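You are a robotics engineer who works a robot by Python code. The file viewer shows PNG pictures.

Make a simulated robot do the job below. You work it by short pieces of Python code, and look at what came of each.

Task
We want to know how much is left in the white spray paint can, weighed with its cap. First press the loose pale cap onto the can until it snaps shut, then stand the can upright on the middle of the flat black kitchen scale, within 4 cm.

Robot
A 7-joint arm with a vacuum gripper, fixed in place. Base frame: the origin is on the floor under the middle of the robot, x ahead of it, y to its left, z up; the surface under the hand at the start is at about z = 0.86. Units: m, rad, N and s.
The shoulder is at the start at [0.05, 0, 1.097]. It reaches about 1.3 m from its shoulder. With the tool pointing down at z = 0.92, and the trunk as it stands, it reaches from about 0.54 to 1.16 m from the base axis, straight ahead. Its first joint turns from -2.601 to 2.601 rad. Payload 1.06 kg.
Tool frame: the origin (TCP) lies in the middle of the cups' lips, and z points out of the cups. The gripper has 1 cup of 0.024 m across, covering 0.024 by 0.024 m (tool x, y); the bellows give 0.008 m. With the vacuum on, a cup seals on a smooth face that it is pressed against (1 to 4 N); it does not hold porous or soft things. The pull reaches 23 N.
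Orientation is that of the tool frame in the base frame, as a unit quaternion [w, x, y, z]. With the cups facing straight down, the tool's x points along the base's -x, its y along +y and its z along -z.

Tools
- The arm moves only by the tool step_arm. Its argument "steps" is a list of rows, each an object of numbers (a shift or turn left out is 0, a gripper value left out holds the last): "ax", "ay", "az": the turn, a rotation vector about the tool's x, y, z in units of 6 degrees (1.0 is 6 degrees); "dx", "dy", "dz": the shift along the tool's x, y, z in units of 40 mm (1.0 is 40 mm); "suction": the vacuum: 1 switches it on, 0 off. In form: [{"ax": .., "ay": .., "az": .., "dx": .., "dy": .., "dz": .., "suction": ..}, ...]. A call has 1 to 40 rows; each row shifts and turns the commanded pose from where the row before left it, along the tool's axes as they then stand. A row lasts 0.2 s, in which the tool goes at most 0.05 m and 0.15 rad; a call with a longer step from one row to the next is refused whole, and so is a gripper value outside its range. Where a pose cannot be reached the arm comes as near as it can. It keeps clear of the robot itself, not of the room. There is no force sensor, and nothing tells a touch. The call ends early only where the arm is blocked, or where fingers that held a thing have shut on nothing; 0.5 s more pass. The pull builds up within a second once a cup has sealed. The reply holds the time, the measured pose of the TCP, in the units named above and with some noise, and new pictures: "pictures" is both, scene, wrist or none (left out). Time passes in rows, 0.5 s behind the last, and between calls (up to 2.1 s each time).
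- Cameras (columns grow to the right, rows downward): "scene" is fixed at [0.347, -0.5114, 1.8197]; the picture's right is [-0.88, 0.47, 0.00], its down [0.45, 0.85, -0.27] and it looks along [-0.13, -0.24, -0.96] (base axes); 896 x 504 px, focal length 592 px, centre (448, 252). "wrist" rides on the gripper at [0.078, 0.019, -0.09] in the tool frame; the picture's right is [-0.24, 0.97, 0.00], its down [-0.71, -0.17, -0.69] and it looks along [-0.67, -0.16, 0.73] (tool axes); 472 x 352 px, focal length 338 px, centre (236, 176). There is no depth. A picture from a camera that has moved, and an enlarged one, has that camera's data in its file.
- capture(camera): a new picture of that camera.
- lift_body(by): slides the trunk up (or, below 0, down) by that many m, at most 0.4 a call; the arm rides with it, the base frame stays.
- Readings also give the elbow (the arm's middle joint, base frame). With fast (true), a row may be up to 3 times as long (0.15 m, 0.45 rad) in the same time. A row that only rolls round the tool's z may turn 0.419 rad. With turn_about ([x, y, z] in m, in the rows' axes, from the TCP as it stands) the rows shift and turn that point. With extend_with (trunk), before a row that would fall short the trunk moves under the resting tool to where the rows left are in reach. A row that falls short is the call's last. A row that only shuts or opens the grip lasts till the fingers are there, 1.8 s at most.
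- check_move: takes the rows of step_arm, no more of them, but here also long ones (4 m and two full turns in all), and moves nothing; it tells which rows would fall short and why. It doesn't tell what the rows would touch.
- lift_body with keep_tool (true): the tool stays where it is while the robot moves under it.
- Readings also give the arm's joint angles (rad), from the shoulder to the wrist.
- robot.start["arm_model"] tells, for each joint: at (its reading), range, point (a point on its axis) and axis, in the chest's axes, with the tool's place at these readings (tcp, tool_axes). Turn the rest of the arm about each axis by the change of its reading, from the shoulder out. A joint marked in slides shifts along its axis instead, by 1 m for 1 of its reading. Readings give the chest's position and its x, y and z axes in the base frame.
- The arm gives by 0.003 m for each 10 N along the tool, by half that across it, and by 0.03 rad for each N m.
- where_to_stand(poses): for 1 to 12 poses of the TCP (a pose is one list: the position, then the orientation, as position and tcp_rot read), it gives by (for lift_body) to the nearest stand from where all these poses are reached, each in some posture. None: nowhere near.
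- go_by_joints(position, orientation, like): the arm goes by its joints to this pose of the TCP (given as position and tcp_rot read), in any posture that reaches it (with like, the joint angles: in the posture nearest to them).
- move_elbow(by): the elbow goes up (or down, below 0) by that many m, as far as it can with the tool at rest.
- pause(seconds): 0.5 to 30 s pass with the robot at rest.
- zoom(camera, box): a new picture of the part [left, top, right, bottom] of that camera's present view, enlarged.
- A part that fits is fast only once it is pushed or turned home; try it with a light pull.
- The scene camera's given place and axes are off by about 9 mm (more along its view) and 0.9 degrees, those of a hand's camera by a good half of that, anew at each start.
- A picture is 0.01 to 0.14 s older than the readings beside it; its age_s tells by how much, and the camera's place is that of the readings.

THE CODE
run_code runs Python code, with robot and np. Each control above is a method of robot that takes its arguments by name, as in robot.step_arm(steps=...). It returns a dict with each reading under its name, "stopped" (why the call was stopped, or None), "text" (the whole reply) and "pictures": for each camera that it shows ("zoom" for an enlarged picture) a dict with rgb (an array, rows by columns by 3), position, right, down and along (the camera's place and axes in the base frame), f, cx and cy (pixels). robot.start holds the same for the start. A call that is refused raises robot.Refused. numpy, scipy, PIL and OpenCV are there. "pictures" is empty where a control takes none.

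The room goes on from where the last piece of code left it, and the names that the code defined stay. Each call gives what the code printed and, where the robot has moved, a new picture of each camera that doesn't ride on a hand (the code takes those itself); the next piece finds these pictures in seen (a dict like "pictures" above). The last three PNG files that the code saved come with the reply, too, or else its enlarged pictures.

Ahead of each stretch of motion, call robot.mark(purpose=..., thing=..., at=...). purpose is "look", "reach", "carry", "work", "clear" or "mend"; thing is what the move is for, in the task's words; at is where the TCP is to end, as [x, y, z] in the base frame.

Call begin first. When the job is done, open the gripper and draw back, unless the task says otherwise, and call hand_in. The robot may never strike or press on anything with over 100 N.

Request:
begin()

```text
The code runs in /workdir/runs/start0.
time_s: 0.0
position: [-0.0285, -0.783, 1.2064]
tcp_rot: [0.0, 0.0, 1.0, 0.0]
joint angles: [1.672, 1.939, 0.176, 0.187, 0.0, -1.939, -1.67]
elbow: [-0.0211, -0.686, 1.3644]
trunk travel left (down, up): [-0.592, 0.118]
chest position: [0.0002, 0.0005, 1.0963]
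chest axes: [[1.0, -0.0004, 0.0], [0.0004, 1.0, 0.0001], [0.0, -0.0001, 1.0]]
at 0 s; pictures: scene
```

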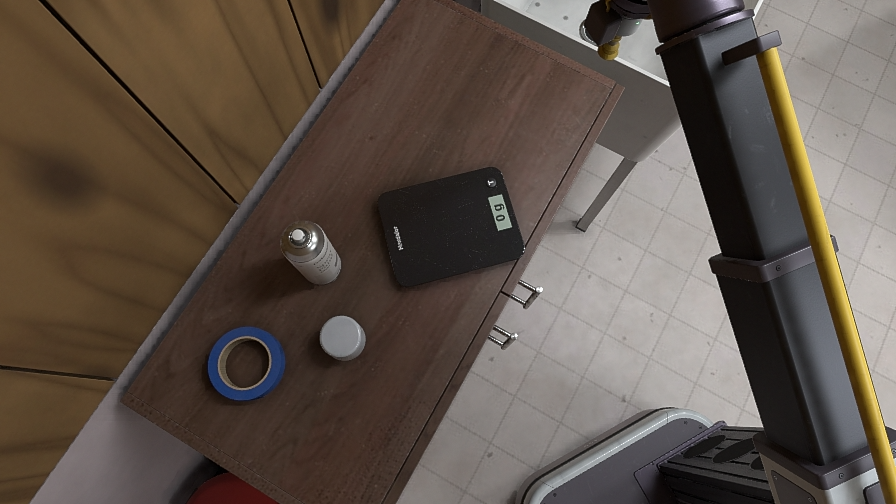

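```python
print(robot.start.keys())
for k,v in robot.start.items():
    if k!='pictures': print(k,v)
p=robot.start['pictures']['scene']
print({k:v for k,v in p.items() if k!='rgb'})
from PIL import Image
z=robot.zoom(camera='scene',box=[260,200,400,380])
print(z['text'])
Image.fromarray(z['pictures']['zoom']['rgb']).save('z1.png')
print({k:v for k,v in z['pictures']['zoom'].items() if k!='rgb'})
w=robot.capture(camera='wrist')
Image.fromarray(w['pictures']['wrist']['rgb']).save('w.png')
print({k:v for k,v in w['pictures']['wrist'].items() if k!='rgb'})
```

```text
dict_keys(['stopped', 'text', 'time_s', 'position', 'tcp_rot', 'joint angles', 'elbow', 'trunk travel left (down, up)', 'chest position', 'chest axes', 'pictures', 'arm_model'])
stopped None
text time_s: 0.0
position: [-0.0285, -0.783, 1.2064]
tcp_rot: [0.0, 0.0, 1.0, 0.0]
joint angles: [1.672, 1.939, 0.176, 0.187, 0.0, -1.939, -1.67]
elbow: [-0.0211, -0.686, 1.3644]
trunk travel left (down, up): [-0.592, 0.118]
chest position: [0.0002, 0.0005, 1.0963]
chest axes: [[1.0, -0.0004, 0.0], [0.0004, 1.0, 0.0001], [0.0, -0.0001, 1.0]]
time_s 0.0
position [-0.0285, -0.783, 1.2064]
tcp_rot [0.0, 0.0, 1.0, 0.0]
joint angles [1.672, 1.939, 0.176, 0.187, 0.0, -1.939, -1.67]
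elbow [-0.0211, -0.686, 1.3644]
trunk travel left (down, up) [-0.592, 0.118]
chest position [0.0002, 0.0005, 1.0963]
chest axes [[1.0, -0.0004, 0.0], [0.0004, 1.0, 0.0001], [0.0, -0.0001, 1.0]]
arm_model {'at': [1.67115, 1.93906, 0.17645, 0.18605, 0.0, -1.93889, -1.6708], 'range': [[-2.56563, 2.56563], [0.66323, 2.40855], [0.0, 0.31416], [0.0, 0.31416], [-2.86234, 2.86234], [-2.00713, 2.00713], [-3.00197, 3.00197]], 'point': [[0.05, 0.0001, -0.1299], [0.05, 0.0001, 0.0001], [-0.0001, -0.4979, 0.1932], [-0.0194, -0.6891, 0.2674], [-0.0194, -0.6891, 0.2674], [-0.0287, -0.782, 0.3034], [-0.0287, -0.782, 0.2384]], 'axis': [[0.0, -0.0001, -1.0], [-0.995, 0.1002, 0.0], [-0.0935, -0.9282, 0.36], [-0.0935, -0.9282, 0.36], [-0.0935, -0.9282, 0.36], [-0.995, 0.1002, 0.0], [0.0, -0.0001, -1.0]], 'slides': [False, False, True, True, False, False, False], 'tcp': [-0.0287, -0.782, 0.1104], 'tool_axes': [[-1.0, 0.0004, 0.0], [0.0004, 1.0, -0.0001], [0.0, -0.0001, -1.0]]}
{'position': array([ 0.347 , -0.5114,  1.8197]), 'right': array([-0.8839,  0.4677,  0.    ]), 'down': array([ 0.4505,  0.8516, -0.2681]), 'along': array([-0.1254, -0.2369, -0.9634]), 'f': 591.6, 'cx': 448.0, 'cy': 252.0, 'age_s': 0.088}
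2.80 times; it has an f, cx and cy of its own
{'position': array([ 0.347 , -0.5114,  1.8197]), 'right': array([-0.8839,  0.4677,  0.    ]), 'down': array([ 0.4505,  0.8516, -0.2681]), 'along': array([-0.1254, -0.2369, -0.9634]), 'f': 1656.5, 'cx': 778.4, 'cy': 145.6, 'age_s': 0.088}
{'position': array([-0.1075, -0.7632,  1.2953]), 'right': array([2.365e-01, 9.717e-01, 6.000e-04]), 'down': array([ 0.7081, -0.1728,  0.6846]), 'along': array([ 0.6653, -0.1615, -0.7289]), 'f': 337.9, 'cx': 236.0, 'cy': 176.0, 'age_s': 0.048}
at 0 s; pictures: z1.png, w.png
```

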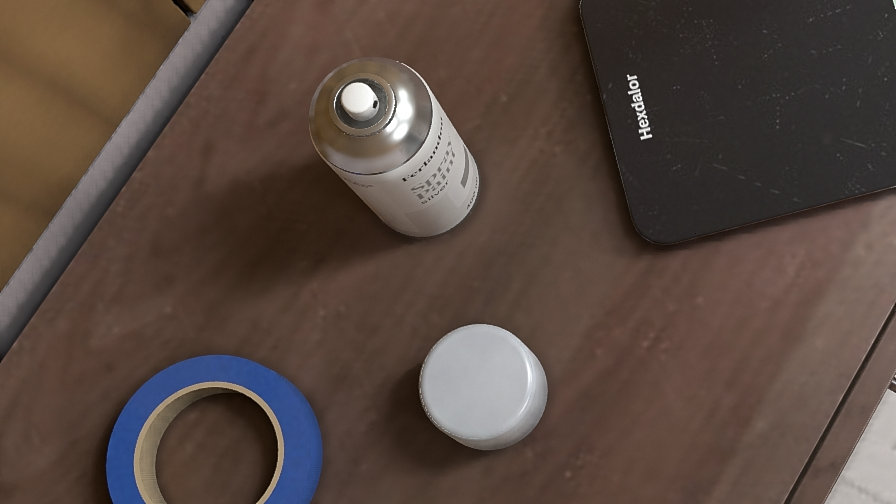

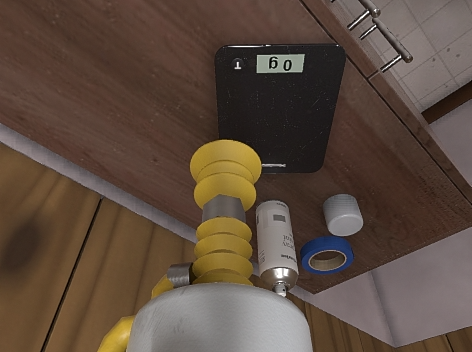

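```python
import pickle
def Z(cam,box,name):
    z=robot.zoom(camera=cam,box=box)['pictures']['zoom']
    Image.fromarray(z['rgb']).save(name+'.png')
    print(name,z['rgb'].shape,{k:v for k,v in z.items() if k!='rgb'})
    return z
s_can=Z('scene',[270,210,355,294],'s_can')
s_cap=Z('scene',[300,296,385,380],'s_cap')
w_cc=Z('wrist',[240,185,380,305],'w_cc')
```

```text
s_can (504, 896, 3) {'position': array([ 0.347 , -0.5114,  1.8197]), 'right': array([-0.8839,  0.4677,  0.    ]), 'down': array([ 0.4505,  0.8516, -0.2681]), 'along': array([-0.1254, -0.2369, -0.9634]), 'f': 3549.7, 'cx': 1261.0, 'cy': 252.0, 'age_s': 0.088}
s_cap (504, 896, 3) {'position': array([ 0.347 , -0.5114,  1.8197]), 'right': array([-0.8839,  0.4677,  0.    ]), 'down': array([ 0.4505,  0.8516, -0.2681]), 'along': array([-0.1254, -0.2369, -0.9634]), 'f': 3549.7, 'cx': 1081.0, 'cy': -264.0, 'age_s': 0.088}
w_cc (352, 472, 3) {'position': array([-0.1075, -0.7632,  1.2953]), 'right': array([2.365e-01, 9.717e-01, 6.000e-04]), 'down': array([ 0.7081, -0.1728,  0.6846]), 'along': array([ 0.6653, -0.1615, -0.7289]), 'f': 991.1, 'cx': 18.9, 'cy': -26.4, 'age_s': 0.048}
at 0 s; pictures: s_can.png, s_cap.png, w_cc.png
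```

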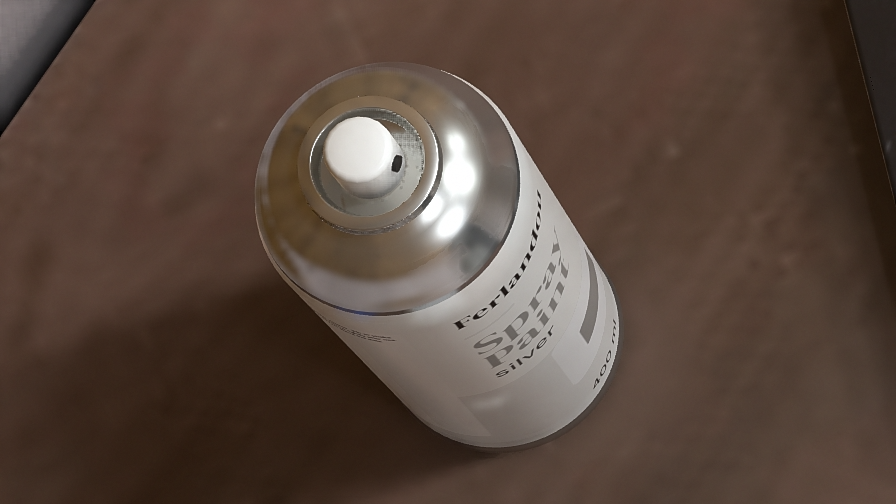

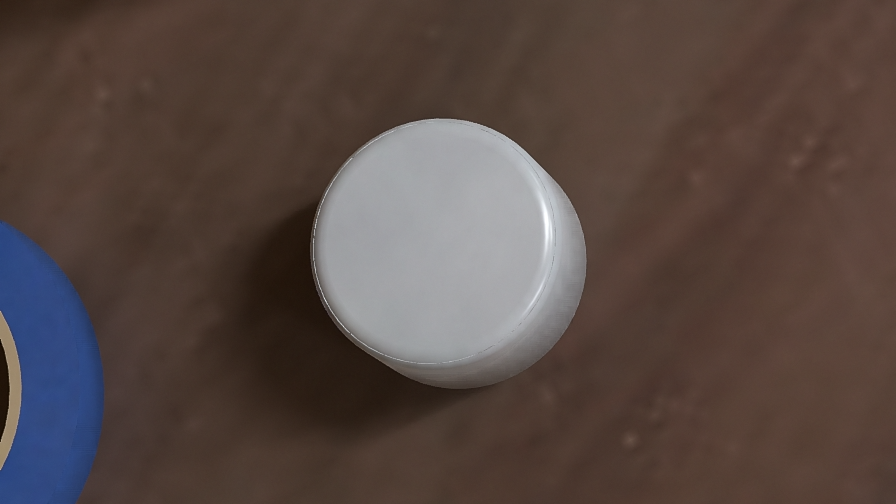

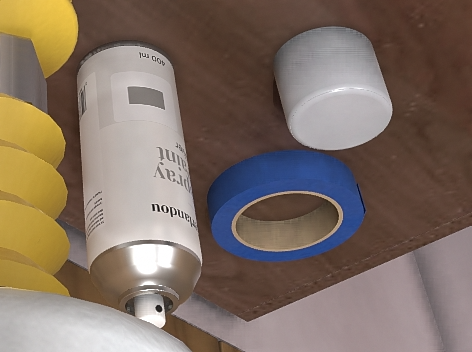

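```python
w_cap=Z('wrist',[304,185,383,244],'w_cap')
w_top=Z('wrist',[240,250,319,309],'w_top')
w_bot=Z('wrist',[235,185,314,244],'w_bot')
def up(z,name,k=2):
    im=Image.fromarray(z['rgb']); im.resize((im.width*k,im.height*k),Image.LANCZOS).save(name+'.png')
up(w_cap,'w_cap');up(w_top,'w_top');up(w_bot,'w_bot')
```

```text
w_cap (352, 472, 3) {'position': array([-0.1075, -0.7632,  1.2953]), 'right': array([2.365e-01, 9.717e-01, 6.000e-04]), 'down': array([ 0.7081, -0.1728,  0.6846]), 'along': array([ 0.6653, -0.1615, -0.7289]), 'f': 2015.9, 'cx': -405.4, 'cy': -53.7, 'age_s': 0.048}
w_top (352, 472, 3) {'position': array([-0.1075, -0.7632,  1.2953]), 'right': array([2.365e-01, 9.717e-01, 6.000e-04]), 'down': array([ 0.7081, -0.1728,  0.6846]), 'along': array([ 0.6653, -0.1615, -0.7289]), 'f': 2015.9, 'cx': -23.5, 'cy': -441.5, 'age_s': 0.048}
w_bot (352, 472, 3) {'position': array([-0.1075, -0.7632,  1.2953]), 'right': array([2.365e-01, 9.717e-01, 6.000e-04]), 'down': array([ 0.7081, -0.1728,  0.6846]), 'along': array([ 0.6653, -0.1615, -0.7289]), 'f': 2015.9, 'cx': 6.3, 'cy': -53.7, 'age_s': 0.048}
at 0 s; pictures: w_cap.png, w_top.png, w_bot.png
```

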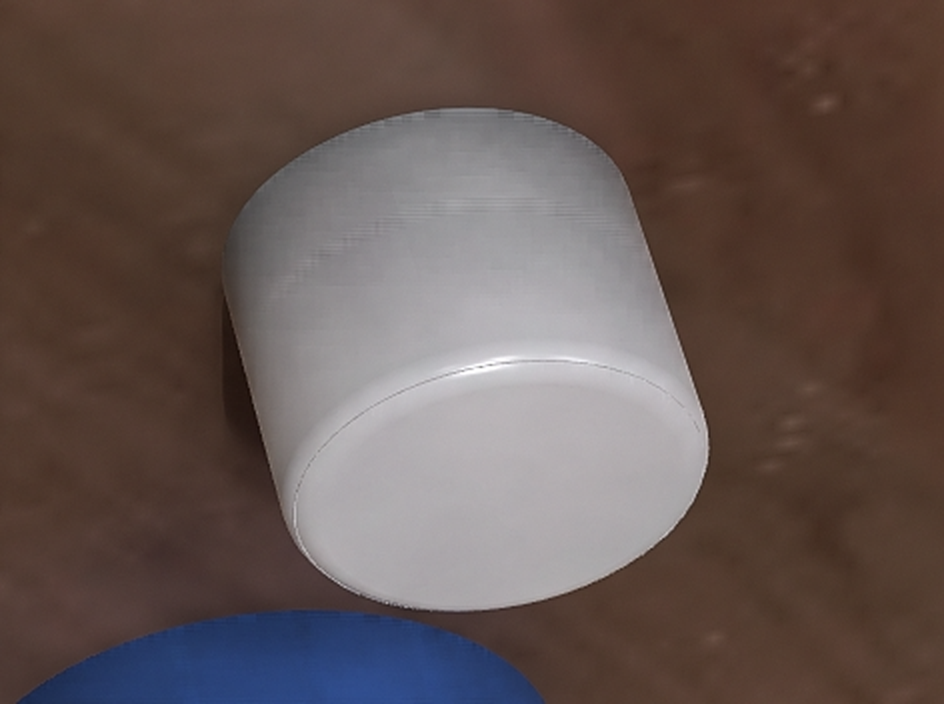

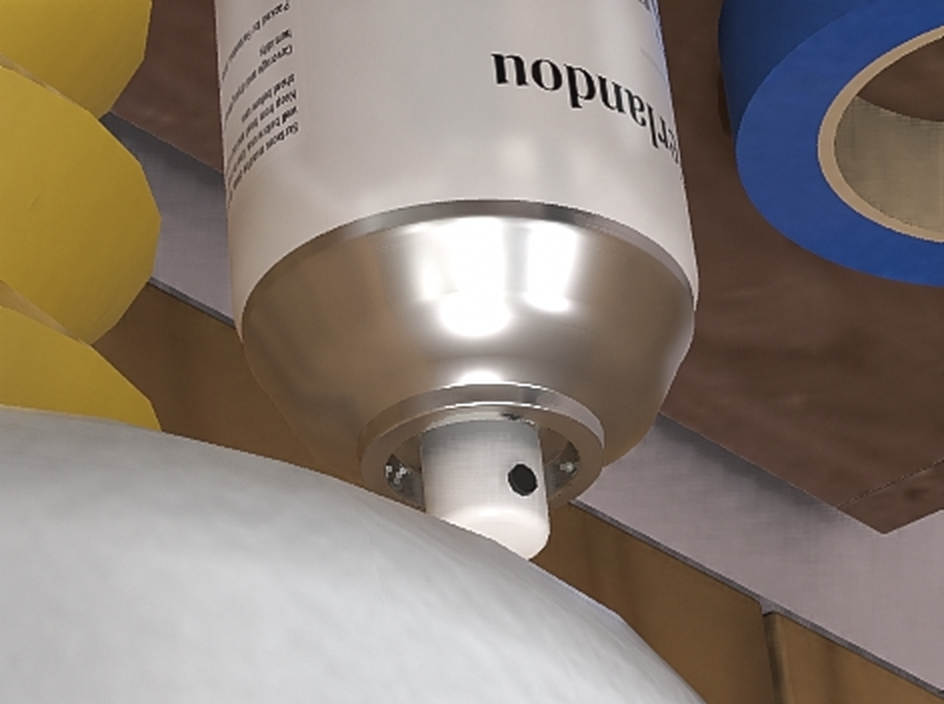

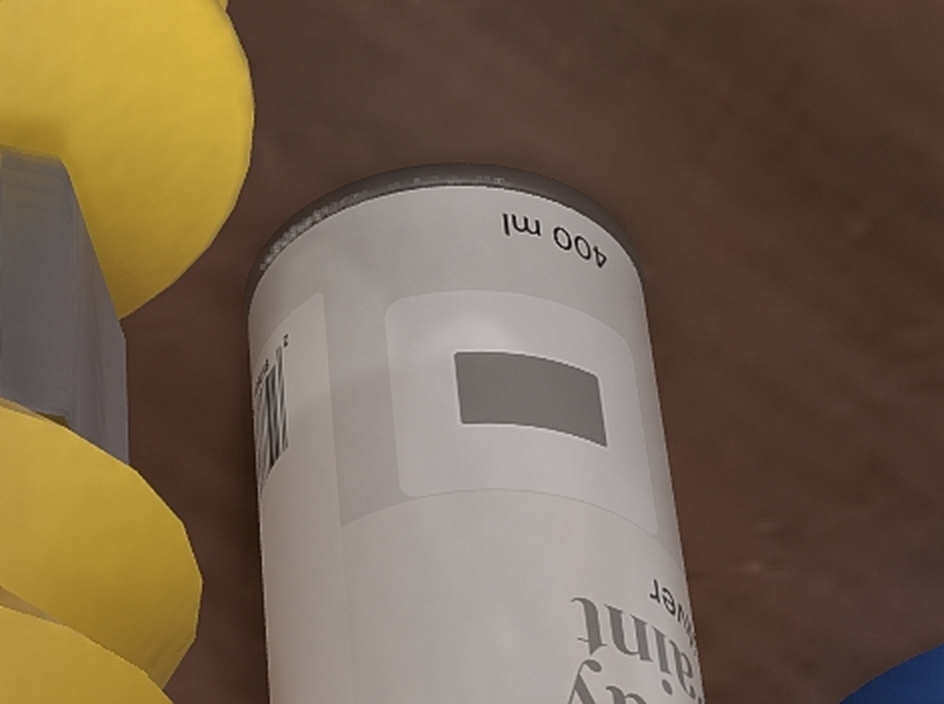

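```python
s_sc=Z('scene',[365,155,535,300],'s_sc')
w_sc=Z('wrist',[200,35,360,180],'w_sc'); up(w_sc,'w_sc')
```

```text
s_sc (504, 896, 3) {'position': array([ 0.347 , -0.5114,  1.8197]), 'right': array([-0.8839,  0.4677,  0.    ]), 'down': array([ 0.4505,  0.8516, -0.2681]), 'along': array([-0.1254, -0.2369, -0.9634]), 'f': 2056.4, 'cx': 441.0, 'cy': 337.2, 'age_s': 0.088}
w_sc (352, 472, 3) {'position': array([-0.1075, -0.7632,  1.2953]), 'right': array([2.365e-01, 9.717e-01, 6.000e-04]), 'down': array([ 0.7081, -0.1728,  0.6846]), 'along': array([ 0.6653, -0.1615, -0.7289]), 'f': 820.2, 'cx': 129.2, 'cy': 342.3, 'age_s': 0.048}
at 0 s; pictures: s_sc.png, w_sc.png
```

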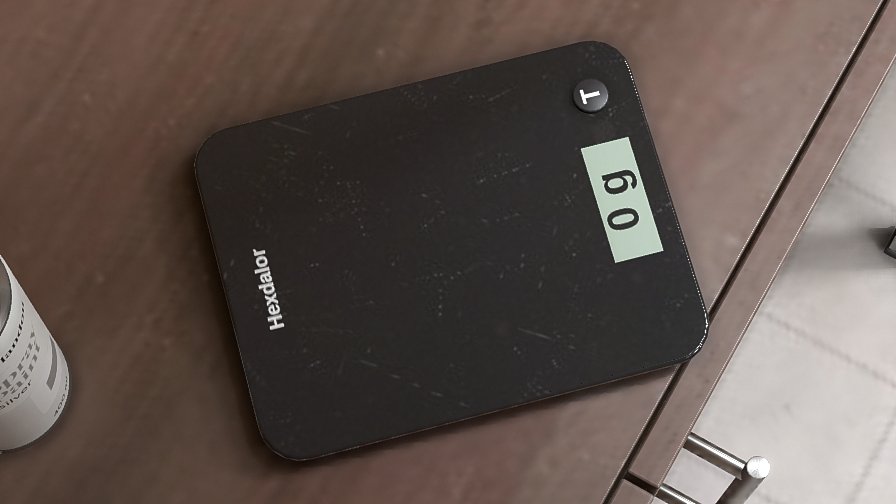

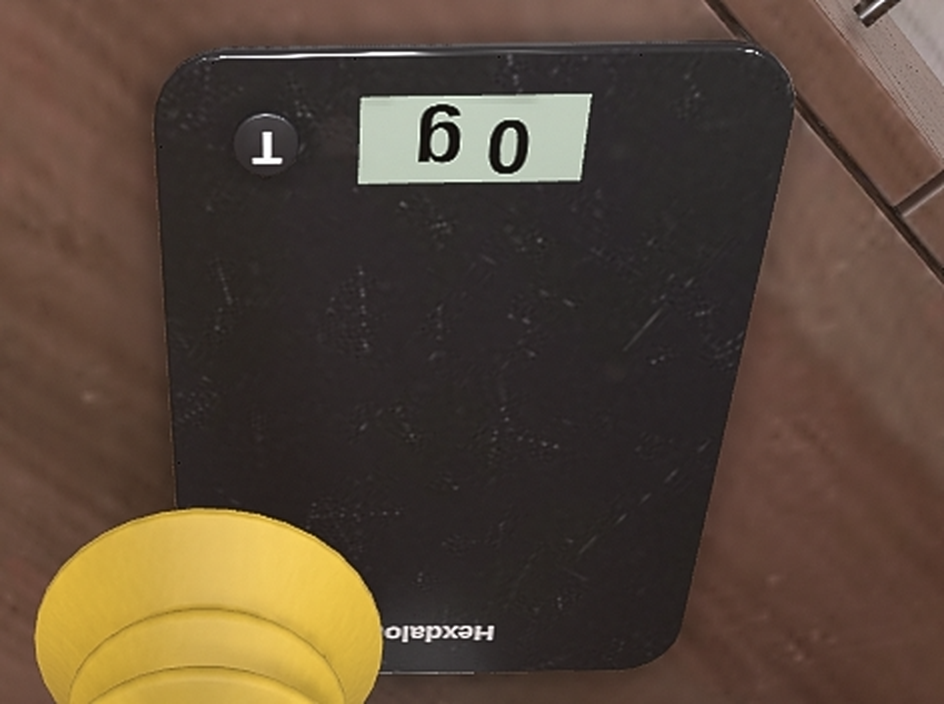

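```python
def ray(c,u,v):
    d=c['along']+c['right']*(u-c['cx'])/c['f']+c['down']*(v-c['cy'])/c['f']
    return np.array(c['position']),d/np.linalg.norm(d)
def tri(*obs):
    A=np.zeros((3,3));b=np.zeros(3);rs=[]
    for c,u,v in obs:
        o,d=ray(c,u,v);M=np.eye(3)-np.outer(d,d);A+=M;b+=M@o;rs.append((o,M))
    p=np.linalg.solve(A,b)
    return p,[round(np.linalg.norm(M@(p-o))*1000,1) for o,M in rs]
def onz(c,u,v,z):
    o,d=ray(c,u,v);return o+d*(z-o[2])/d[2]
def proj(c,P):
    q=np.asarray(P)-c['position'];z=q@c['along']
    return np.stack([c['cx']+c['f']*(q@c['right'])/z,c['cy']+c['f']*(q@c['down'])/z],-1)
S0=robot.start['pictures']['scene']; W0=w['pictures']['wrist']
np.set_printoptions(precision=4,suppress=True)
pairs={'d1':((s_sc,581,148),(w_sc,179,92)),'d2':((s_sc,628,137),(w_sc,180,48.5)),'d3':((s_sc,663,251),(w_sc,296,47)),'d4':((s_sc,615,263),(w_sc,290.5,90.5)),
'T':((s_sc,591,96),(w_sc,133,74)),'H':((s_sc,277,328),(w_sc,246.5,316)),'cap':((s_cap,434,241),(w_cap,250,242.5)),'hole':((s_can,397,163),(w_top,261,239.5)),'corner':((S0,121,401),(w_top,443,266.5))}
for k,o in pairs.items(): print(k,*tri(*o))
print(proj(S0,robot.start['position']))
s_tool=Z('scene',[570,0,655,84],'s_tool')
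s_cor=Z('scene',[80,360,165,444],'s_cor')
```

```text
d1 [ 0.1122 -0.7939  0.8576] [np.float64(8.0), np.float64(8.0)]
d2 [ 0.0881 -0.7885  0.8562] [np.float64(8.1), np.float64(8.1)]
d3 [ 0.1017 -0.7272  0.8592] [np.float64(8.9), np.float64(8.9)]
d4 [ 0.1259 -0.7327  0.8597] [np.float64(8.8), np.float64(8.8)]
T [ 0.0949 -0.8163  0.858 ] [np.float64(7.4), np.float64(7.4)]
H [ 0.2883 -0.7805  0.8603] [np.float64(8.0), np.float64(8.0)]
cap [ 0.4363 -0.6886  0.8954] [np.float64(8.5), np.float64(8.5)]
hole [ 0.4115 -0.8147  1.0227] [np.float64(6.3), np.float64(6.3)]
corner [ 0.7955 -0.7687  0.8437] [np.float64(8.6), np.float64(8.6)]
[620.5876  53.1681]
s_tool (504, 896, 3) {'position': array([ 0.347 , -0.5114,  1.8197]), 'right': array([-0.8839,  0.4677,  0.    ]), 'down': array([ 0.4505,  0.8516, -0.2681]), 'along': array([-0.1254, -0.2369, -0.9634]), 'f': 3549.7, 'cx': -539.0, 'cy': 1512.0, 'age_s': 0.088}
s_cor (504, 896, 3) {'position': array([ 0.347 , -0.5114,  1.8197]), 'right': array([-0.8839,  0.4677,  0.    ]), 'down': array([ 0.4505,  0.8516, -0.2681]), 'along': array([-0.1254, -0.2369, -0.9634]), 'f': 3549.7, 'cx': 2401.0, 'cy': -648.0, 'age_s': 0.088}
at 0 s; pictures: s_tool.png, s_cor.png
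```

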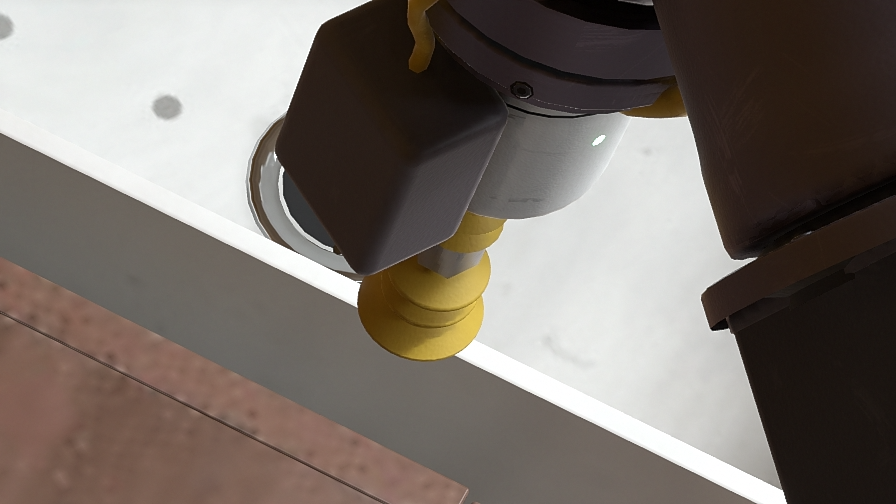

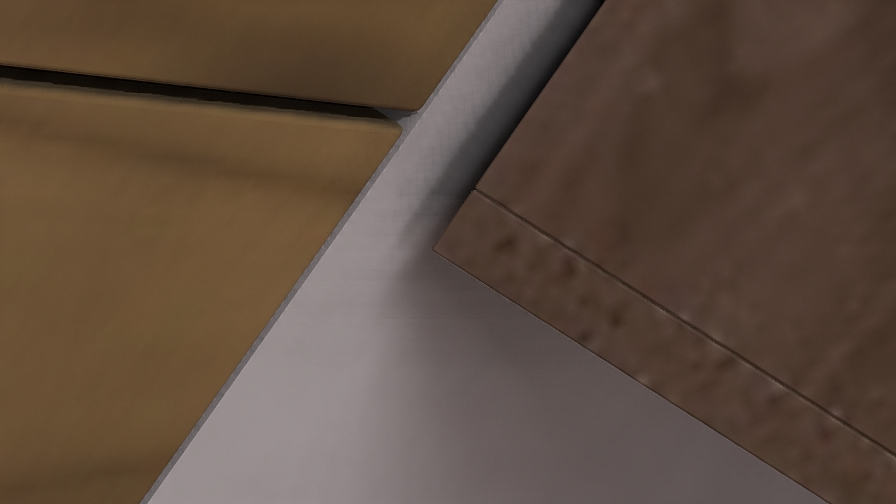

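```python
from scipy.spatial.transform import Rotation as Rot
from scipy.optimize import least_squares
def q2R(q): return Rot.from_quat([q[1],q[2],q[3],q[0]]).as_matrix()
R0=q2R(robot.start['tcp_rot']);P0=np.array(robot.start['position'])
def camR(c): return np.stack([c['right'],c['down'],c['along']],1)
def corr(c,e):
    # e: 3 shift + 3 turn, in the camera's own axes
    R=camR(c); U,_,Vt=np.linalg.svd(R); R=U@Vt
    R2=R@Rot.from_rotvec(e[3:]).as_matrix()
    d=dict(c); d['position']=c['position']+R@e[:3]; d['right'],d['down'],d['along']=R2.T
    return d
print(w['text']); print({k:v for k,v in w.items() if k not in('pictures','text')})
print('cup in wrist pred',proj(w_sc,P0)*2)
names=list(pairs)
def res(x):
    es,ew=x[:6],x[6:12];r=list(es/np.array([.006,.006,.009,.009,.009,.009]))+list(ew/np.array([.003,.003,.005,.005,.005,.005]))
    for i,k in enumerate(names):
        P=x[12+3*i:15+3*i]
        for (c,u,v),e,f0 in zip(pairs[k],(es,ew),(592,338)):
            r+=list((proj(corr(c,e),P)-[u,v])/c['f']/0.001)
    r+=list((proj(corr(s_tool,es),P0)-[420,305])/s_tool['f']/0.001)
    r+=list((proj(corr(w_sc,ew),P0)-[105,322])/w_sc['f']/0.01)
    return np.array(r)
x0=np.concatenate([np.zeros(12)]+[tri(*pairs[k])[0] for k in names])
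sol=least_squares(res,x0);print(sol.cost,sol.x[:6],sol.x[6:12])
for i,k in enumerate(names): print(k,sol.x[12+3*i:15+3*i])
Sc=corr(S0,sol.x[:6])
print('back edge',onz(Sc,121,401,.85),onz(Sc,400,0,.85),'front',onz(Sc,625,87,.85),onz(Sc,397,503,.85))
w_cup=Z('wrist',[170,130,290,220],'w_cup');up(w_cup,'w_cup')
```

```text
taken
{'stopped': None, 'taken': ''}
cup in wrist pred [250.1065 664.1949]
2.7630360707383983 [ 0.0066  0.0028 -0.0033 -0.0031  0.0113 -0.0035] [ 0.0026  0.0011  0.0025 -0.0011 -0.0009  0.0018]
d1 [ 0.1047 -0.784   0.8724]
d2 [ 0.0812 -0.7786  0.8715]
d3 [ 0.0949 -0.719   0.8718]
d4 [ 0.1186 -0.7244  0.8721]
T [ 0.0877 -0.8057  0.8743]
H [ 0.2781 -0.7715  0.8708]
cap [ 0.426  -0.6815  0.9018]
hole [ 0.4007 -0.8067  1.027 ]
corner [ 0.7811 -0.7604  0.8493]
back edge [ 0.7808 -0.7602  0.85  ] [ 0.0542 -1.2245  0.85  ] front [-0.231 -0.864  0.85 ] [ 0.4621 -0.4212  0.85  ]
w_cup (352, 472, 3) {'position': array([-0.1075, -0.7632,  1.2953]), 'right': array([0.2365, 0.9717, 0.0006]), 'down': array([ 0.7081, -0.1728,  0.6846]), 'along': array([ 0.6653, -0.1615, -0.7289]), 'f': 1321.5, 'cx': 259.5, 'cy': 179.9, 'age_s': 0.048}
at 0 s; pictures: w_cup.png
```

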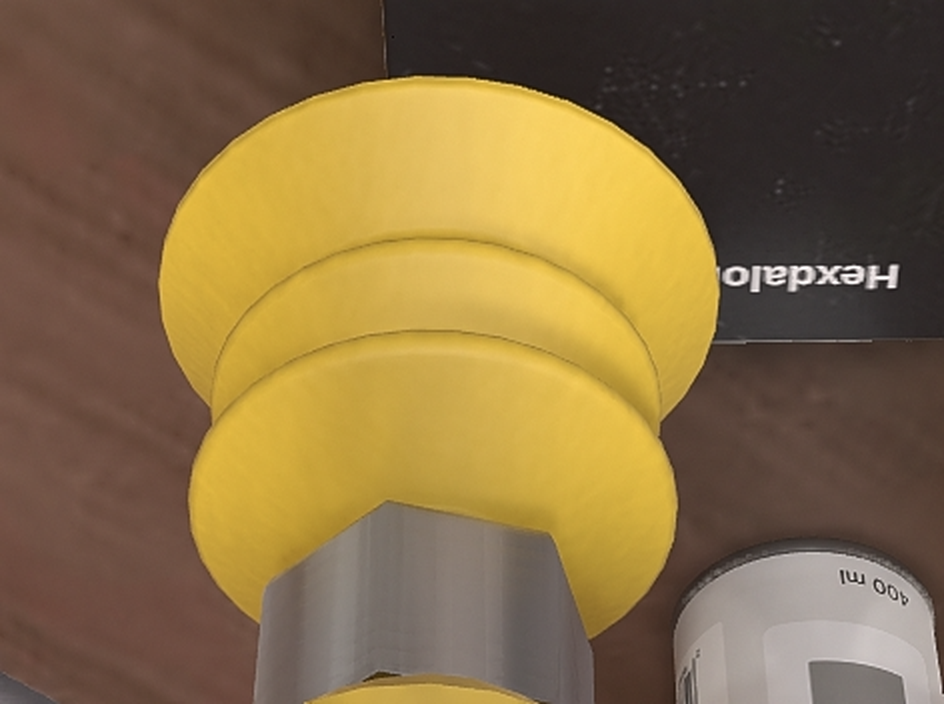

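```python
Rd=q2R([0,0,1,0])
def Ryaw(deg): return Rot.from_euler('z',deg,degrees=True).as_matrix()@Rd
cam_t=R0.T@(W0['position']-P0); cam_R=R0.T@camR(W0); print(cam_t,cam_R)
def wcam(P,R):
    d=dict(W0);d['position']=np.array(P)+R@cam_t;d['right'],d['down'],d['along']=(R@cam_R).T;return d
pts={'cap':[.426,-.6815,.902],'cantop':[.408,-.81,1.035],'canbot':[.408,-.81,.85],'scale':[.19,-.77,.87],'tape':[.58,-.72,.88]}
for P,y in [([.27,-.725,1.14],-25),([.30,-.715,1.13],-35),([.32,-.71,1.11],-35),([.38,-.695,1.08],-40),([.40,-.69,1.06],-55),([.426,-.6815,.98],-65),([.426,-.6815,.94],-70)]:
    c=wcam(P,Ryaw(y));print(P,y,{k:np.round(proj(c,v)).tolist() for k,v in pts.items()})
```

```text
[ 0.079   0.0198 -0.0889] [[-0.2365 -0.7081 -0.6653]
 [ 0.9717 -0.1728 -0.1615]
 [-0.0006 -0.6846  0.7289]]
[0.27, -0.725, 1.14] -25 {'cap': [359.0, 86.0], 'cantop': [257.0, 224.0], 'canbot': [251.0, 113.0], 'scale': [137.0, -67.0], 'tape': [376.0, 172.0]}
[0.3, -0.715, 1.13] -35 {'cap': [356.0, 57.0], 'cantop': [257.0, 220.0], 'canbot': [250.0, 105.0], 'scale': [96.0, -61.0], 'tape': [397.0, 148.0]}
[0.32, -0.71, 1.11] -35 {'cap': [344.0, 56.0], 'cantop': [235.0, 232.0], 'canbot': [235.0, 107.0], 'scale': [62.0, -71.0], 'tape': [391.0, 153.0]}
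[0.38, -0.695, 1.08] -40 {'cap': [293.0, 32.0], 'cantop': [168.0, 246.0], 'canbot': [193.0, 102.0], 'scale': [-46.0, -84.0], 'tape': [372.0, 141.0]}
[0.4, -0.69, 1.06] -55 {'cap': [274.0, 21.0], 'cantop': [179.0, 277.0], 'canbot': [201.0, 117.0], 'scale': [-60.0, 2.0], 'tape': [403.0, 115.0]}
[0.426, -0.6815, 0.98] -65 {'cap': [235.0, 71.0], 'cantop': [147.0, 434.0], 'canbot': [187.0, 175.0], 'scale': [-133.0, 106.0], 'tape': [437.0, 147.0]}
[0.426, -0.6815, 0.94] -70 {'cap': [235.0, 113.0], 'cantop': [156.0, 558.0], 'canbot': [195.0, 211.0], 'scale': [-151.0, 169.0], 'tape': [484.0, 172.0]}
at 0 s; pictures: none, as the robot has not moved
```

```python
for P,y in [([.22,-.735,1.17],-10),([.28,-.72,1.16],-10),([.30,-.715,1.15],-10),([.32,-.71,1.14],-15),([.34,-.705,1.13],-15),([.38,-.695,1.09],-20),([.41,-.686,1.05],-25),([.426,-.6815,.98],-25),([.426,-.6815,.94],-25),([.426,-.6815,1.11],-25)]:
    c=wcam(P,Ryaw(y));print(P,y,{k:np.round(proj(c,v)).tolist() for k,v in pts.items()})
```

```text
[0.22, -0.735, 1.17] -10 {'cap': [339.0, 126.0], 'cantop': [242.0, 227.0], 'canbot': [240.0, 126.0], 'scale': [190.0, -46.0], 'tape': [332.0, 198.0]}
[0.28, -0.72, 1.16] -10 {'cap': [317.0, 96.0], 'cantop': [202.0, 202.0], 'canbot': [212.0, 100.0], 'scale': [139.0, -111.0], 'tape': [315.0, 181.0]}
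[0.3, -0.715, 1.15] -10 {'cap': [309.0, 88.0], 'cantop': [186.0, 198.0], 'canbot': [201.0, 93.0], 'scale': [117.0, -137.0], 'tape': [309.0, 177.0]}
[0.32, -0.71, 1.14] -15 {'cap': [309.0, 73.0], 'cantop': [181.0, 197.0], 'canbot': [199.0, 88.0], 'scale': [85.0, -148.0], 'tape': [319.0, 169.0]}
[0.34, -0.705, 1.13] -15 {'cap': [298.0, 63.0], 'cantop': [159.0, 193.0], 'canbot': [185.0, 81.0], 'scale': [54.0, -178.0], 'tape': [312.0, 166.0]}
[0.38, -0.695, 1.09] -20 {'cap': [280.0, 45.0], 'cantop': [112.0, 213.0], 'canbot': [159.0, 79.0], 'scale': [-47.0, -222.0], 'tape': [312.0, 164.0]}
[0.41, -0.686, 1.05] -25 {'cap': [254.0, 38.0], 'cantop': [54.0, 256.0], 'canbot': [131.0, 88.0], 'scale': [-169.0, -244.0], 'tape': [312.0, 170.0]}
[0.426, -0.6815, 0.98] -25 {'cap': [235.0, 71.0], 'cantop': [-65.0, 403.0], 'canbot': [90.0, 121.0], 'scale': [-417.0, -337.0], 'tape': [312.0, 217.0]}
[0.426, -0.6815, 0.94] -25 {'cap': [235.0, 113.0], 'cantop': [-156.0, 567.0], 'canbot': [72.0, 154.0], 'scale': [-646.0, -406.0], 'tape': [320.0, 256.0]}
[0.426, -0.6815, 1.11] -25 {'cap': [235.0, -3.0], 'cantop': [64.0, 169.0], 'canbot': [129.0, 51.0], 'scale': [-119.0, -248.0], 'tape': [293.0, 129.0]}
at 0 s; pictures: none, as the robot has not moved
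```

```python
cmdP=P0.copy();cmdR=Rd.copy()
def rows_for(poses,suction=None):
    P,R=cmdP.copy(),cmdR.copy();rows=[]
    for Pn,Rn in poses:
        d=R.T@(np.array(Pn)-P)/0.04;a=np.degrees(Rot.from_matrix(R.T@Rn).as_rotvec())/6
        r=dict(dx=d[0],dy=d[1],dz=d[2],ax=a[0],ay=a[1],az=a[2]);r={k:float(v) for k,v in r.items()}
        if suction is not None:r['suction']=suction
        rows.append(r);P,R=np.array(Pn),Rn
    return rows
from math import comb
def curve(ctrl,R1=None,n=10):
    R1=cmdR if R1 is None else R1
    C=np.array([cmdP]+[np.array(c,float) for c in ctrl]);m=len(C)-1
    t=np.linspace(0,1,400);B=sum(comb(m,i)*(t**i*(1-t)**(m-i))[:,None]*C[i] for i in range(m+1))
    L=np.r_[0,np.cumsum(np.linalg.norm(np.diff(B,axis=0),axis=1))];L/=max(L[-1],1e-9)
    rv=Rot.from_matrix(cmdR.T@R1).as_rotvec();out=[]
    for k in range(1,n+1):
        s=.5-.5*np.cos(np.pi*k/n)
        out.append((np.array([np.interp(s,L,B[:,j]) for j in range(3)]) if k<n else C[-1],cmdR@Rot.from_rotvec(rv*s).as_matrix()))
    return out
log=[]
def go(poses,suction=None,rows=None):
    global cmdP,cmdR
    rows=rows or rows_for(poses,suction)
    r=robot.step_arm(steps=rows,pictures='wrist')
    cmdP,cmdR=np.array(poses[-1][0]),poses[-1][1]
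    log.append((cmdP.copy(),cmdR.copy(),r))
    print(r['text']);print('stopped',r['stopped'],'cmd',cmdP,'err mm',(np.array(r['position'])-cmdP)*1000,'rot err',Rot.from_matrix(q2R(r['tcp_rot'])@cmdR.T).as_rotvec())
    return r
ps=curve([[.22,-.735,1.2],[.35,-.70,1.12]],Ryaw(-22),14)
print(robot.check_move(steps=rows_for(ps+[([.426,-.6815,.895],Ryaw(-22)),([.426,-.6815,1.11],Ryaw(-22)),([.408,-.81,1.11],Ryaw(-22)),([.408,-.81,1.02],Ryaw(-22)),([.19,-.77,1.06],Ryaw(-22))]))['text'])
robot.mark(purpose='reach',thing='loose pale cap',at=[.426,-.6815,.902])
r1=go(ps,0)
W1=r1['pictures']['wrist'];up(W1,'W1')
```

```text
every row is in reach
time_s: 3.5
position: [0.3521, -0.7001, 1.1203]
tcp_rot: [-0.001, 0.191, 0.982, -0.001]
joint angles: [1.164, 1.848, 0.152, 0.161, -0.003, -1.848, -0.778]
elbow: [0.3132, -0.6122, 1.287]
joints allow a turn about the tool's z of: [3.665, -2.094]
trunk travel left (down, up): [-0.592, 0.118]
chest position: [0.0002, 0.0005, 1.0963]
chest axes: [[1.0, 0.0, 0.0], [0.0, 1.0, 0.0001], [0.0, -0.0001, 1.0]]
stopped None cmd [ 0.35 -0.7   1.12] err mm [ 2.1 -0.1  0.3] rot err [-0.0016  0.0023 -0.0002]
at 3 s; pictures: scene, W1.png
```

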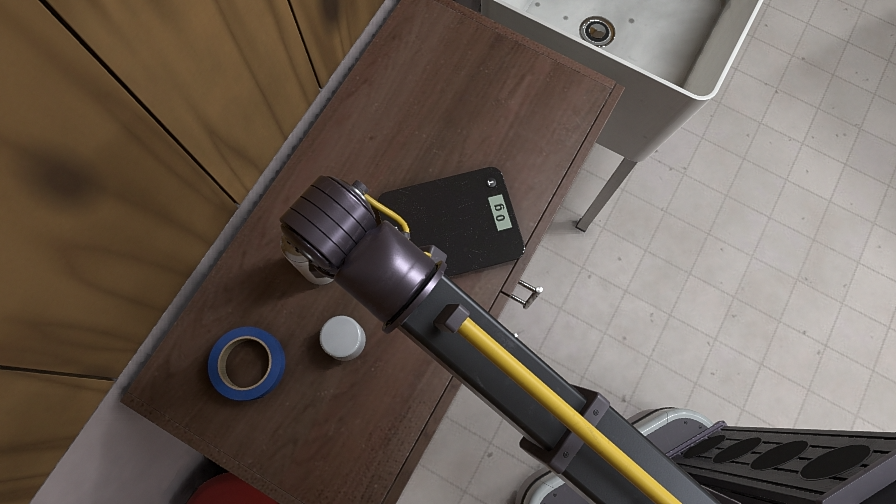

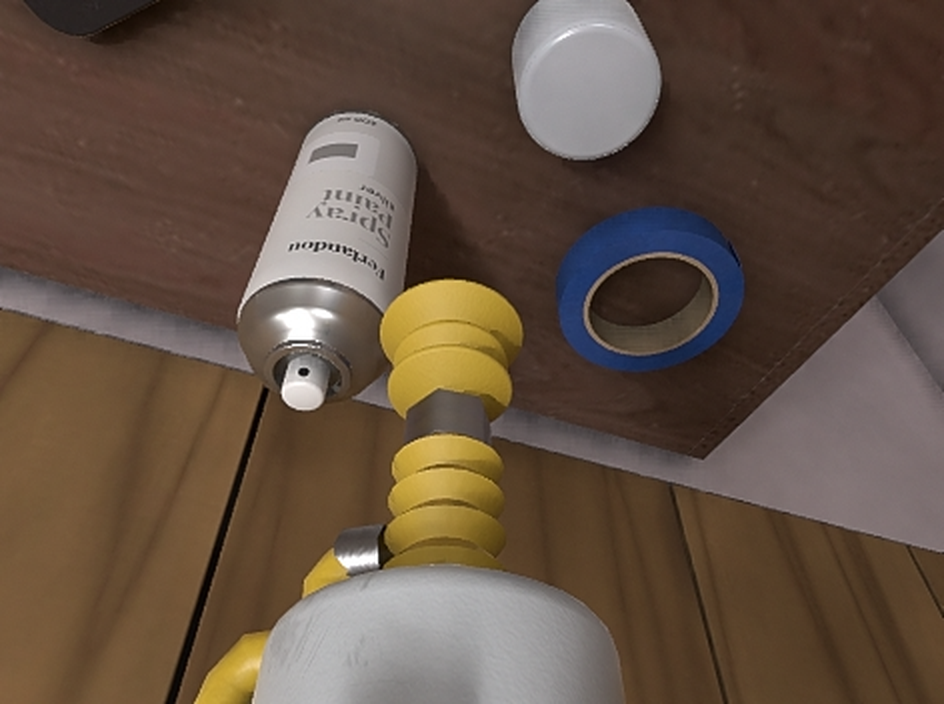

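```python
a_top=Z('wrist',[105,130,210,209],'a_top');up(a_top,'a_top')
a_cap=Z('wrist',[238,0,350,84],'a_cap');up(a_cap,'a_cap')
a_bot=Z('wrist',[110,48,240,145],'a_bot');up(a_bot,'a_bot')
a_cor=robot.zoom(camera='wrist',box=[312,195,391,254])['pictures']['zoom']
a_tape=robot.zoom(camera='wrist',box=[262,97,388,191])['pictures']['zoom']
print({k:v for k,v in W1.items() if k!='rgb'})
for i in range(4):
    c=robot.capture(camera='wrist')['pictures']['wrist'];print(c['position'],c['along'],c['right'])
```

```text
a_top (352, 472, 3) {'position': array([ 0.2853, -0.6527,  1.2097]), 'right': array([ 0.5847,  0.8112, -0.0026]), 'down': array([ 0.5922, -0.4246,  0.6848]), 'along': array([ 0.5544, -0.4019, -0.7287]), 'f': 1505.5, 'cx': 585.8, 'cy': 205.0, 'age_s': 0.043}
a_cap (352, 472, 3) {'position': array([ 0.2853, -0.6527,  1.2097]), 'right': array([ 0.5847,  0.8112, -0.0026]), 'down': array([ 0.5922, -0.4246,  0.6848]), 'along': array([ 0.5544, -0.4019, -0.7287]), 'f': 1415.9, 'cx': -7.0, 'cy': 737.5, 'age_s': 0.043}
a_bot (352, 472, 3) {'position': array([ 0.2853, -0.6527,  1.2097]), 'right': array([ 0.5847,  0.8112, -0.0026]), 'down': array([ 0.5922, -0.4246,  0.6848]), 'along': array([ 0.5544, -0.4019, -0.7287]), 'f': 1226.1, 'cx': 457.4, 'cy': 464.5, 'age_s': 0.043}
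{'position': array([ 0.2853, -0.6527,  1.2097]), 'right': array([ 0.5847,  0.8112, -0.0026]), 'down': array([ 0.5922, -0.4246,  0.6848]), 'along': array([ 0.5544, -0.4019, -0.7287]), 'f': 337.9, 'cx': 236.0, 'cy': 176.0, 'age_s': 0.043}
[ 0.2853 -0.6527  1.2097] [ 0.5544 -0.4019 -0.7287] [ 0.5847  0.8112 -0.0026]
[ 0.2853 -0.6527  1.2097] [ 0.5544 -0.4019 -0.7287] [ 0.5847  0.8112 -0.0026]
[ 0.2853 -0.6527  1.2097] [ 0.5544 -0.4019 -0.7287] [ 0.5847  0.8112 -0.0026]
[ 0.2853 -0.6527  1.2097] [ 0.5544 -0.4019 -0.7287] [ 0.5847  0.8112 -0.0026]
at 3 s; pictures: a_top.png, a_cap.png, a_bot.png
```

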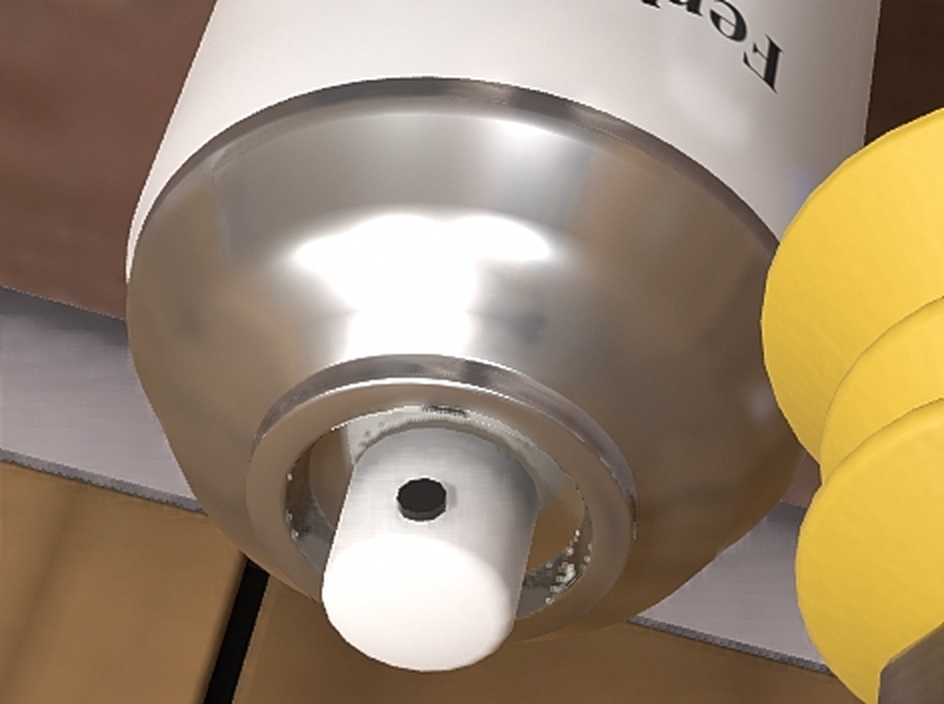

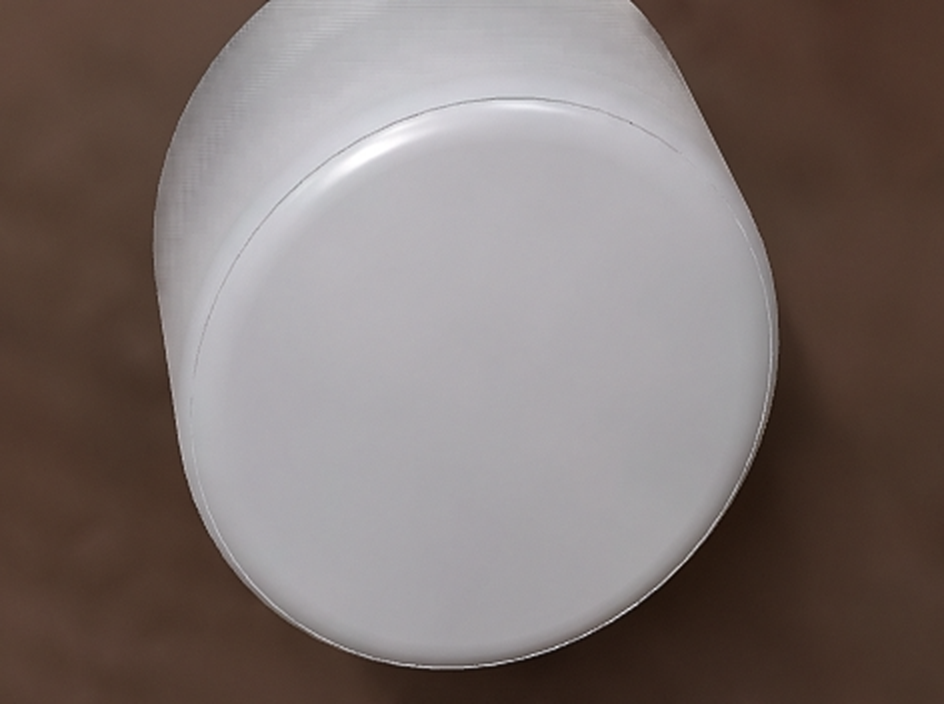

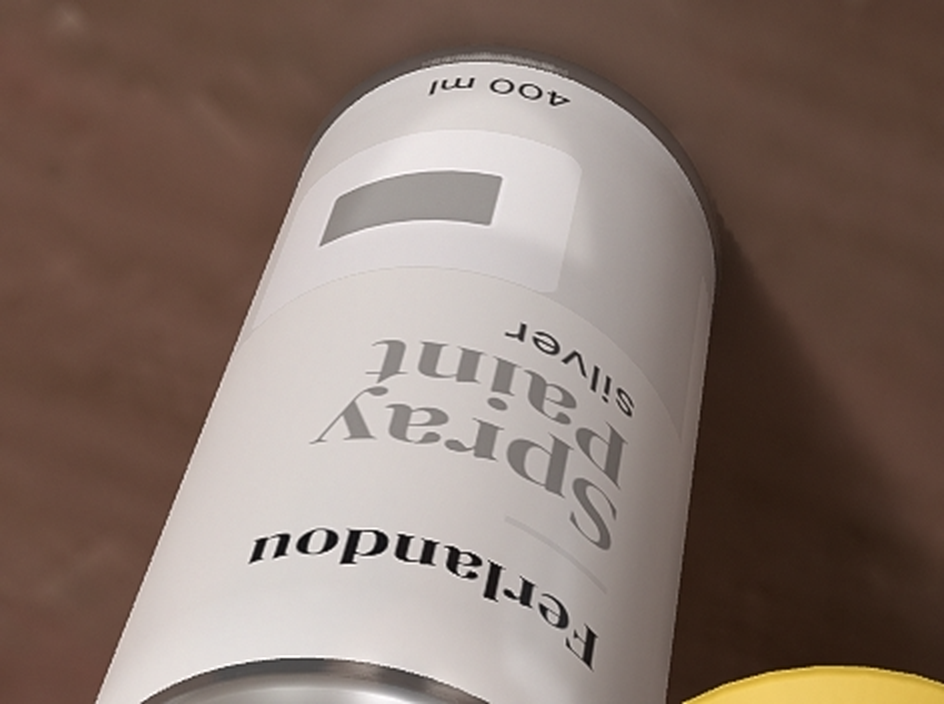

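```python
h=lambda L:(np.array(L,float)+.5)/2
o1=lambda L:np.array(L,float)+.5
circ=[ # name, camera, view, points
('cap_s',s_cap,'S',o1([(314,255),(327,188),(352,157),(400,127),(480,127),(554,240),(540,300),(495,345),(425,363),(360,343),(325,302)])),
('cap_s',w_cap,0,h([(296,515),(320,450),(400,390),(520,361),(620,371),(685,410),(310,560)])),
('cap_s',a_cap,1,h([(520,97),(400,118),(300,183),(215,305),(192,400),(235,580),(330,643),(450,667),(600,630),(700,550),(770,370),(740,220),(632,123)])),
('cap_b',s_cap,'S',o1([(586,260),(575,312),(540,360),(500,381),(460,388),(420,382),(578,218)])),
('cap_b',w_cap,0,h([(470,108),(400,115),(320,143),(260,186),(228,235),(540,116),(600,147)])),
('cap_b',a_cap,1,h([(268,0),(215,56),(175,128),(155,210),(632,0)])),
('can_l',s_can,'S',o1([(520,185),(510,232),(480,272),(440,300),(385,315),(330,306),(295,285),(512,135)])),
('can_l',w_top,0,h([(480,199),(400,207),(320,235),(265,277),(560,205),(630,228),(685,275)])),
('can_l',a_top,1,h([(430,76),(330,87),(250,115),(180,165),(140,228),(530,86),(620,118),(700,165),(770,232)])),
('can_b',s_can,'S',o1([(500,447),(550,435),(590,403),(613,360),(617,320)])),
('can_b',w_bot,0,h([(460,185),(380,194),(310,228),(265,275),(540,196),(600,227),(635,270)])),
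('can_b',a_bot,1,h([(480,61),(400,74),(340,113),(560,75),(630,115),(685,175),(710,235)])),
('can_v',a_top,1,h([(285,500),(310,445),(370,412),(440,404),(520,428),(575,480),(592,540),(570,592),(300,557)])),
('can_v',s_can,'S',o1([(310,160),(325,120),(367,106),(410,125),(424,162),(408,202),(367,217),(325,200)])),
]
sil=[('can',w_bot,0,h([(250,350),(270,700),(650,320),(703,690)])),('can',w_top,0,h([(215,10),(232,280),(660,10),(695,260)])),('can',a_bot,1,h([(300,185),(103,690),(714,300),(667,690)])),('can',s_can,'S',o1([(320,318),(410,413),(540,172),(600,272)]))]
PT={k:[(v[0][0],'S',np.array(v[0][1:])+.5),(v[1][0],0,np.array(v[1][1:])+.25)] for k,v in pairs.items() if k not in('cap','corner')}
PT['hole'].append((a_top,1,h((421,497))))
PT['corner']=[(s_cor,'S',o1((433,249))),(w_top,0,h((886,533))),(W1,1,h((705,459)))]
for i,(a,b) in enumerate(zip([(455,353),(598,376),(607,446),(462,423)],[(333,203),(502,177),(491,225),(320,246)])): PT['sw%d'%i]=[(w_bot,0,h(a)),(a_bot,1,h(b))]
PT['noz']=[(s_can,'S',o1((358,148))),(a_top,1,h((416,602)))]
cupc=[('lip',h([(160,285),(175,212),(222,147),(290,102),(360,81),(430,76),(500,82),(570,103),(640,146),(695,205),(718,285),(705,355),(672,408),(175,355),(205,400)])),
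('b3',h([(190,495),(215,425),(290,362),(430,331),(560,357),(650,425),(678,505),(660,570),(600,632),(210,565),(255,617)]))]
for r,c in ((robot.start,W0),(r1,W1)):
    R=q2R(r['tcp_rot']);print(R.T@(c['position']-r['position']),(R.T@camR(c)).T.ravel())
```

```text
[ 0.079   0.0198 -0.0889] [-0.2365  0.9717 -0.0006 -0.7081 -0.1728 -0.6846 -0.6653 -0.1615  0.7289]
[ 0.0798  0.0187 -0.0893] [-0.238   0.9712 -0.0001 -0.7071 -0.1733 -0.6855 -0.6658 -0.1631  0.728 ]
at 3 s; pictures: none, as the robot has not moved
```

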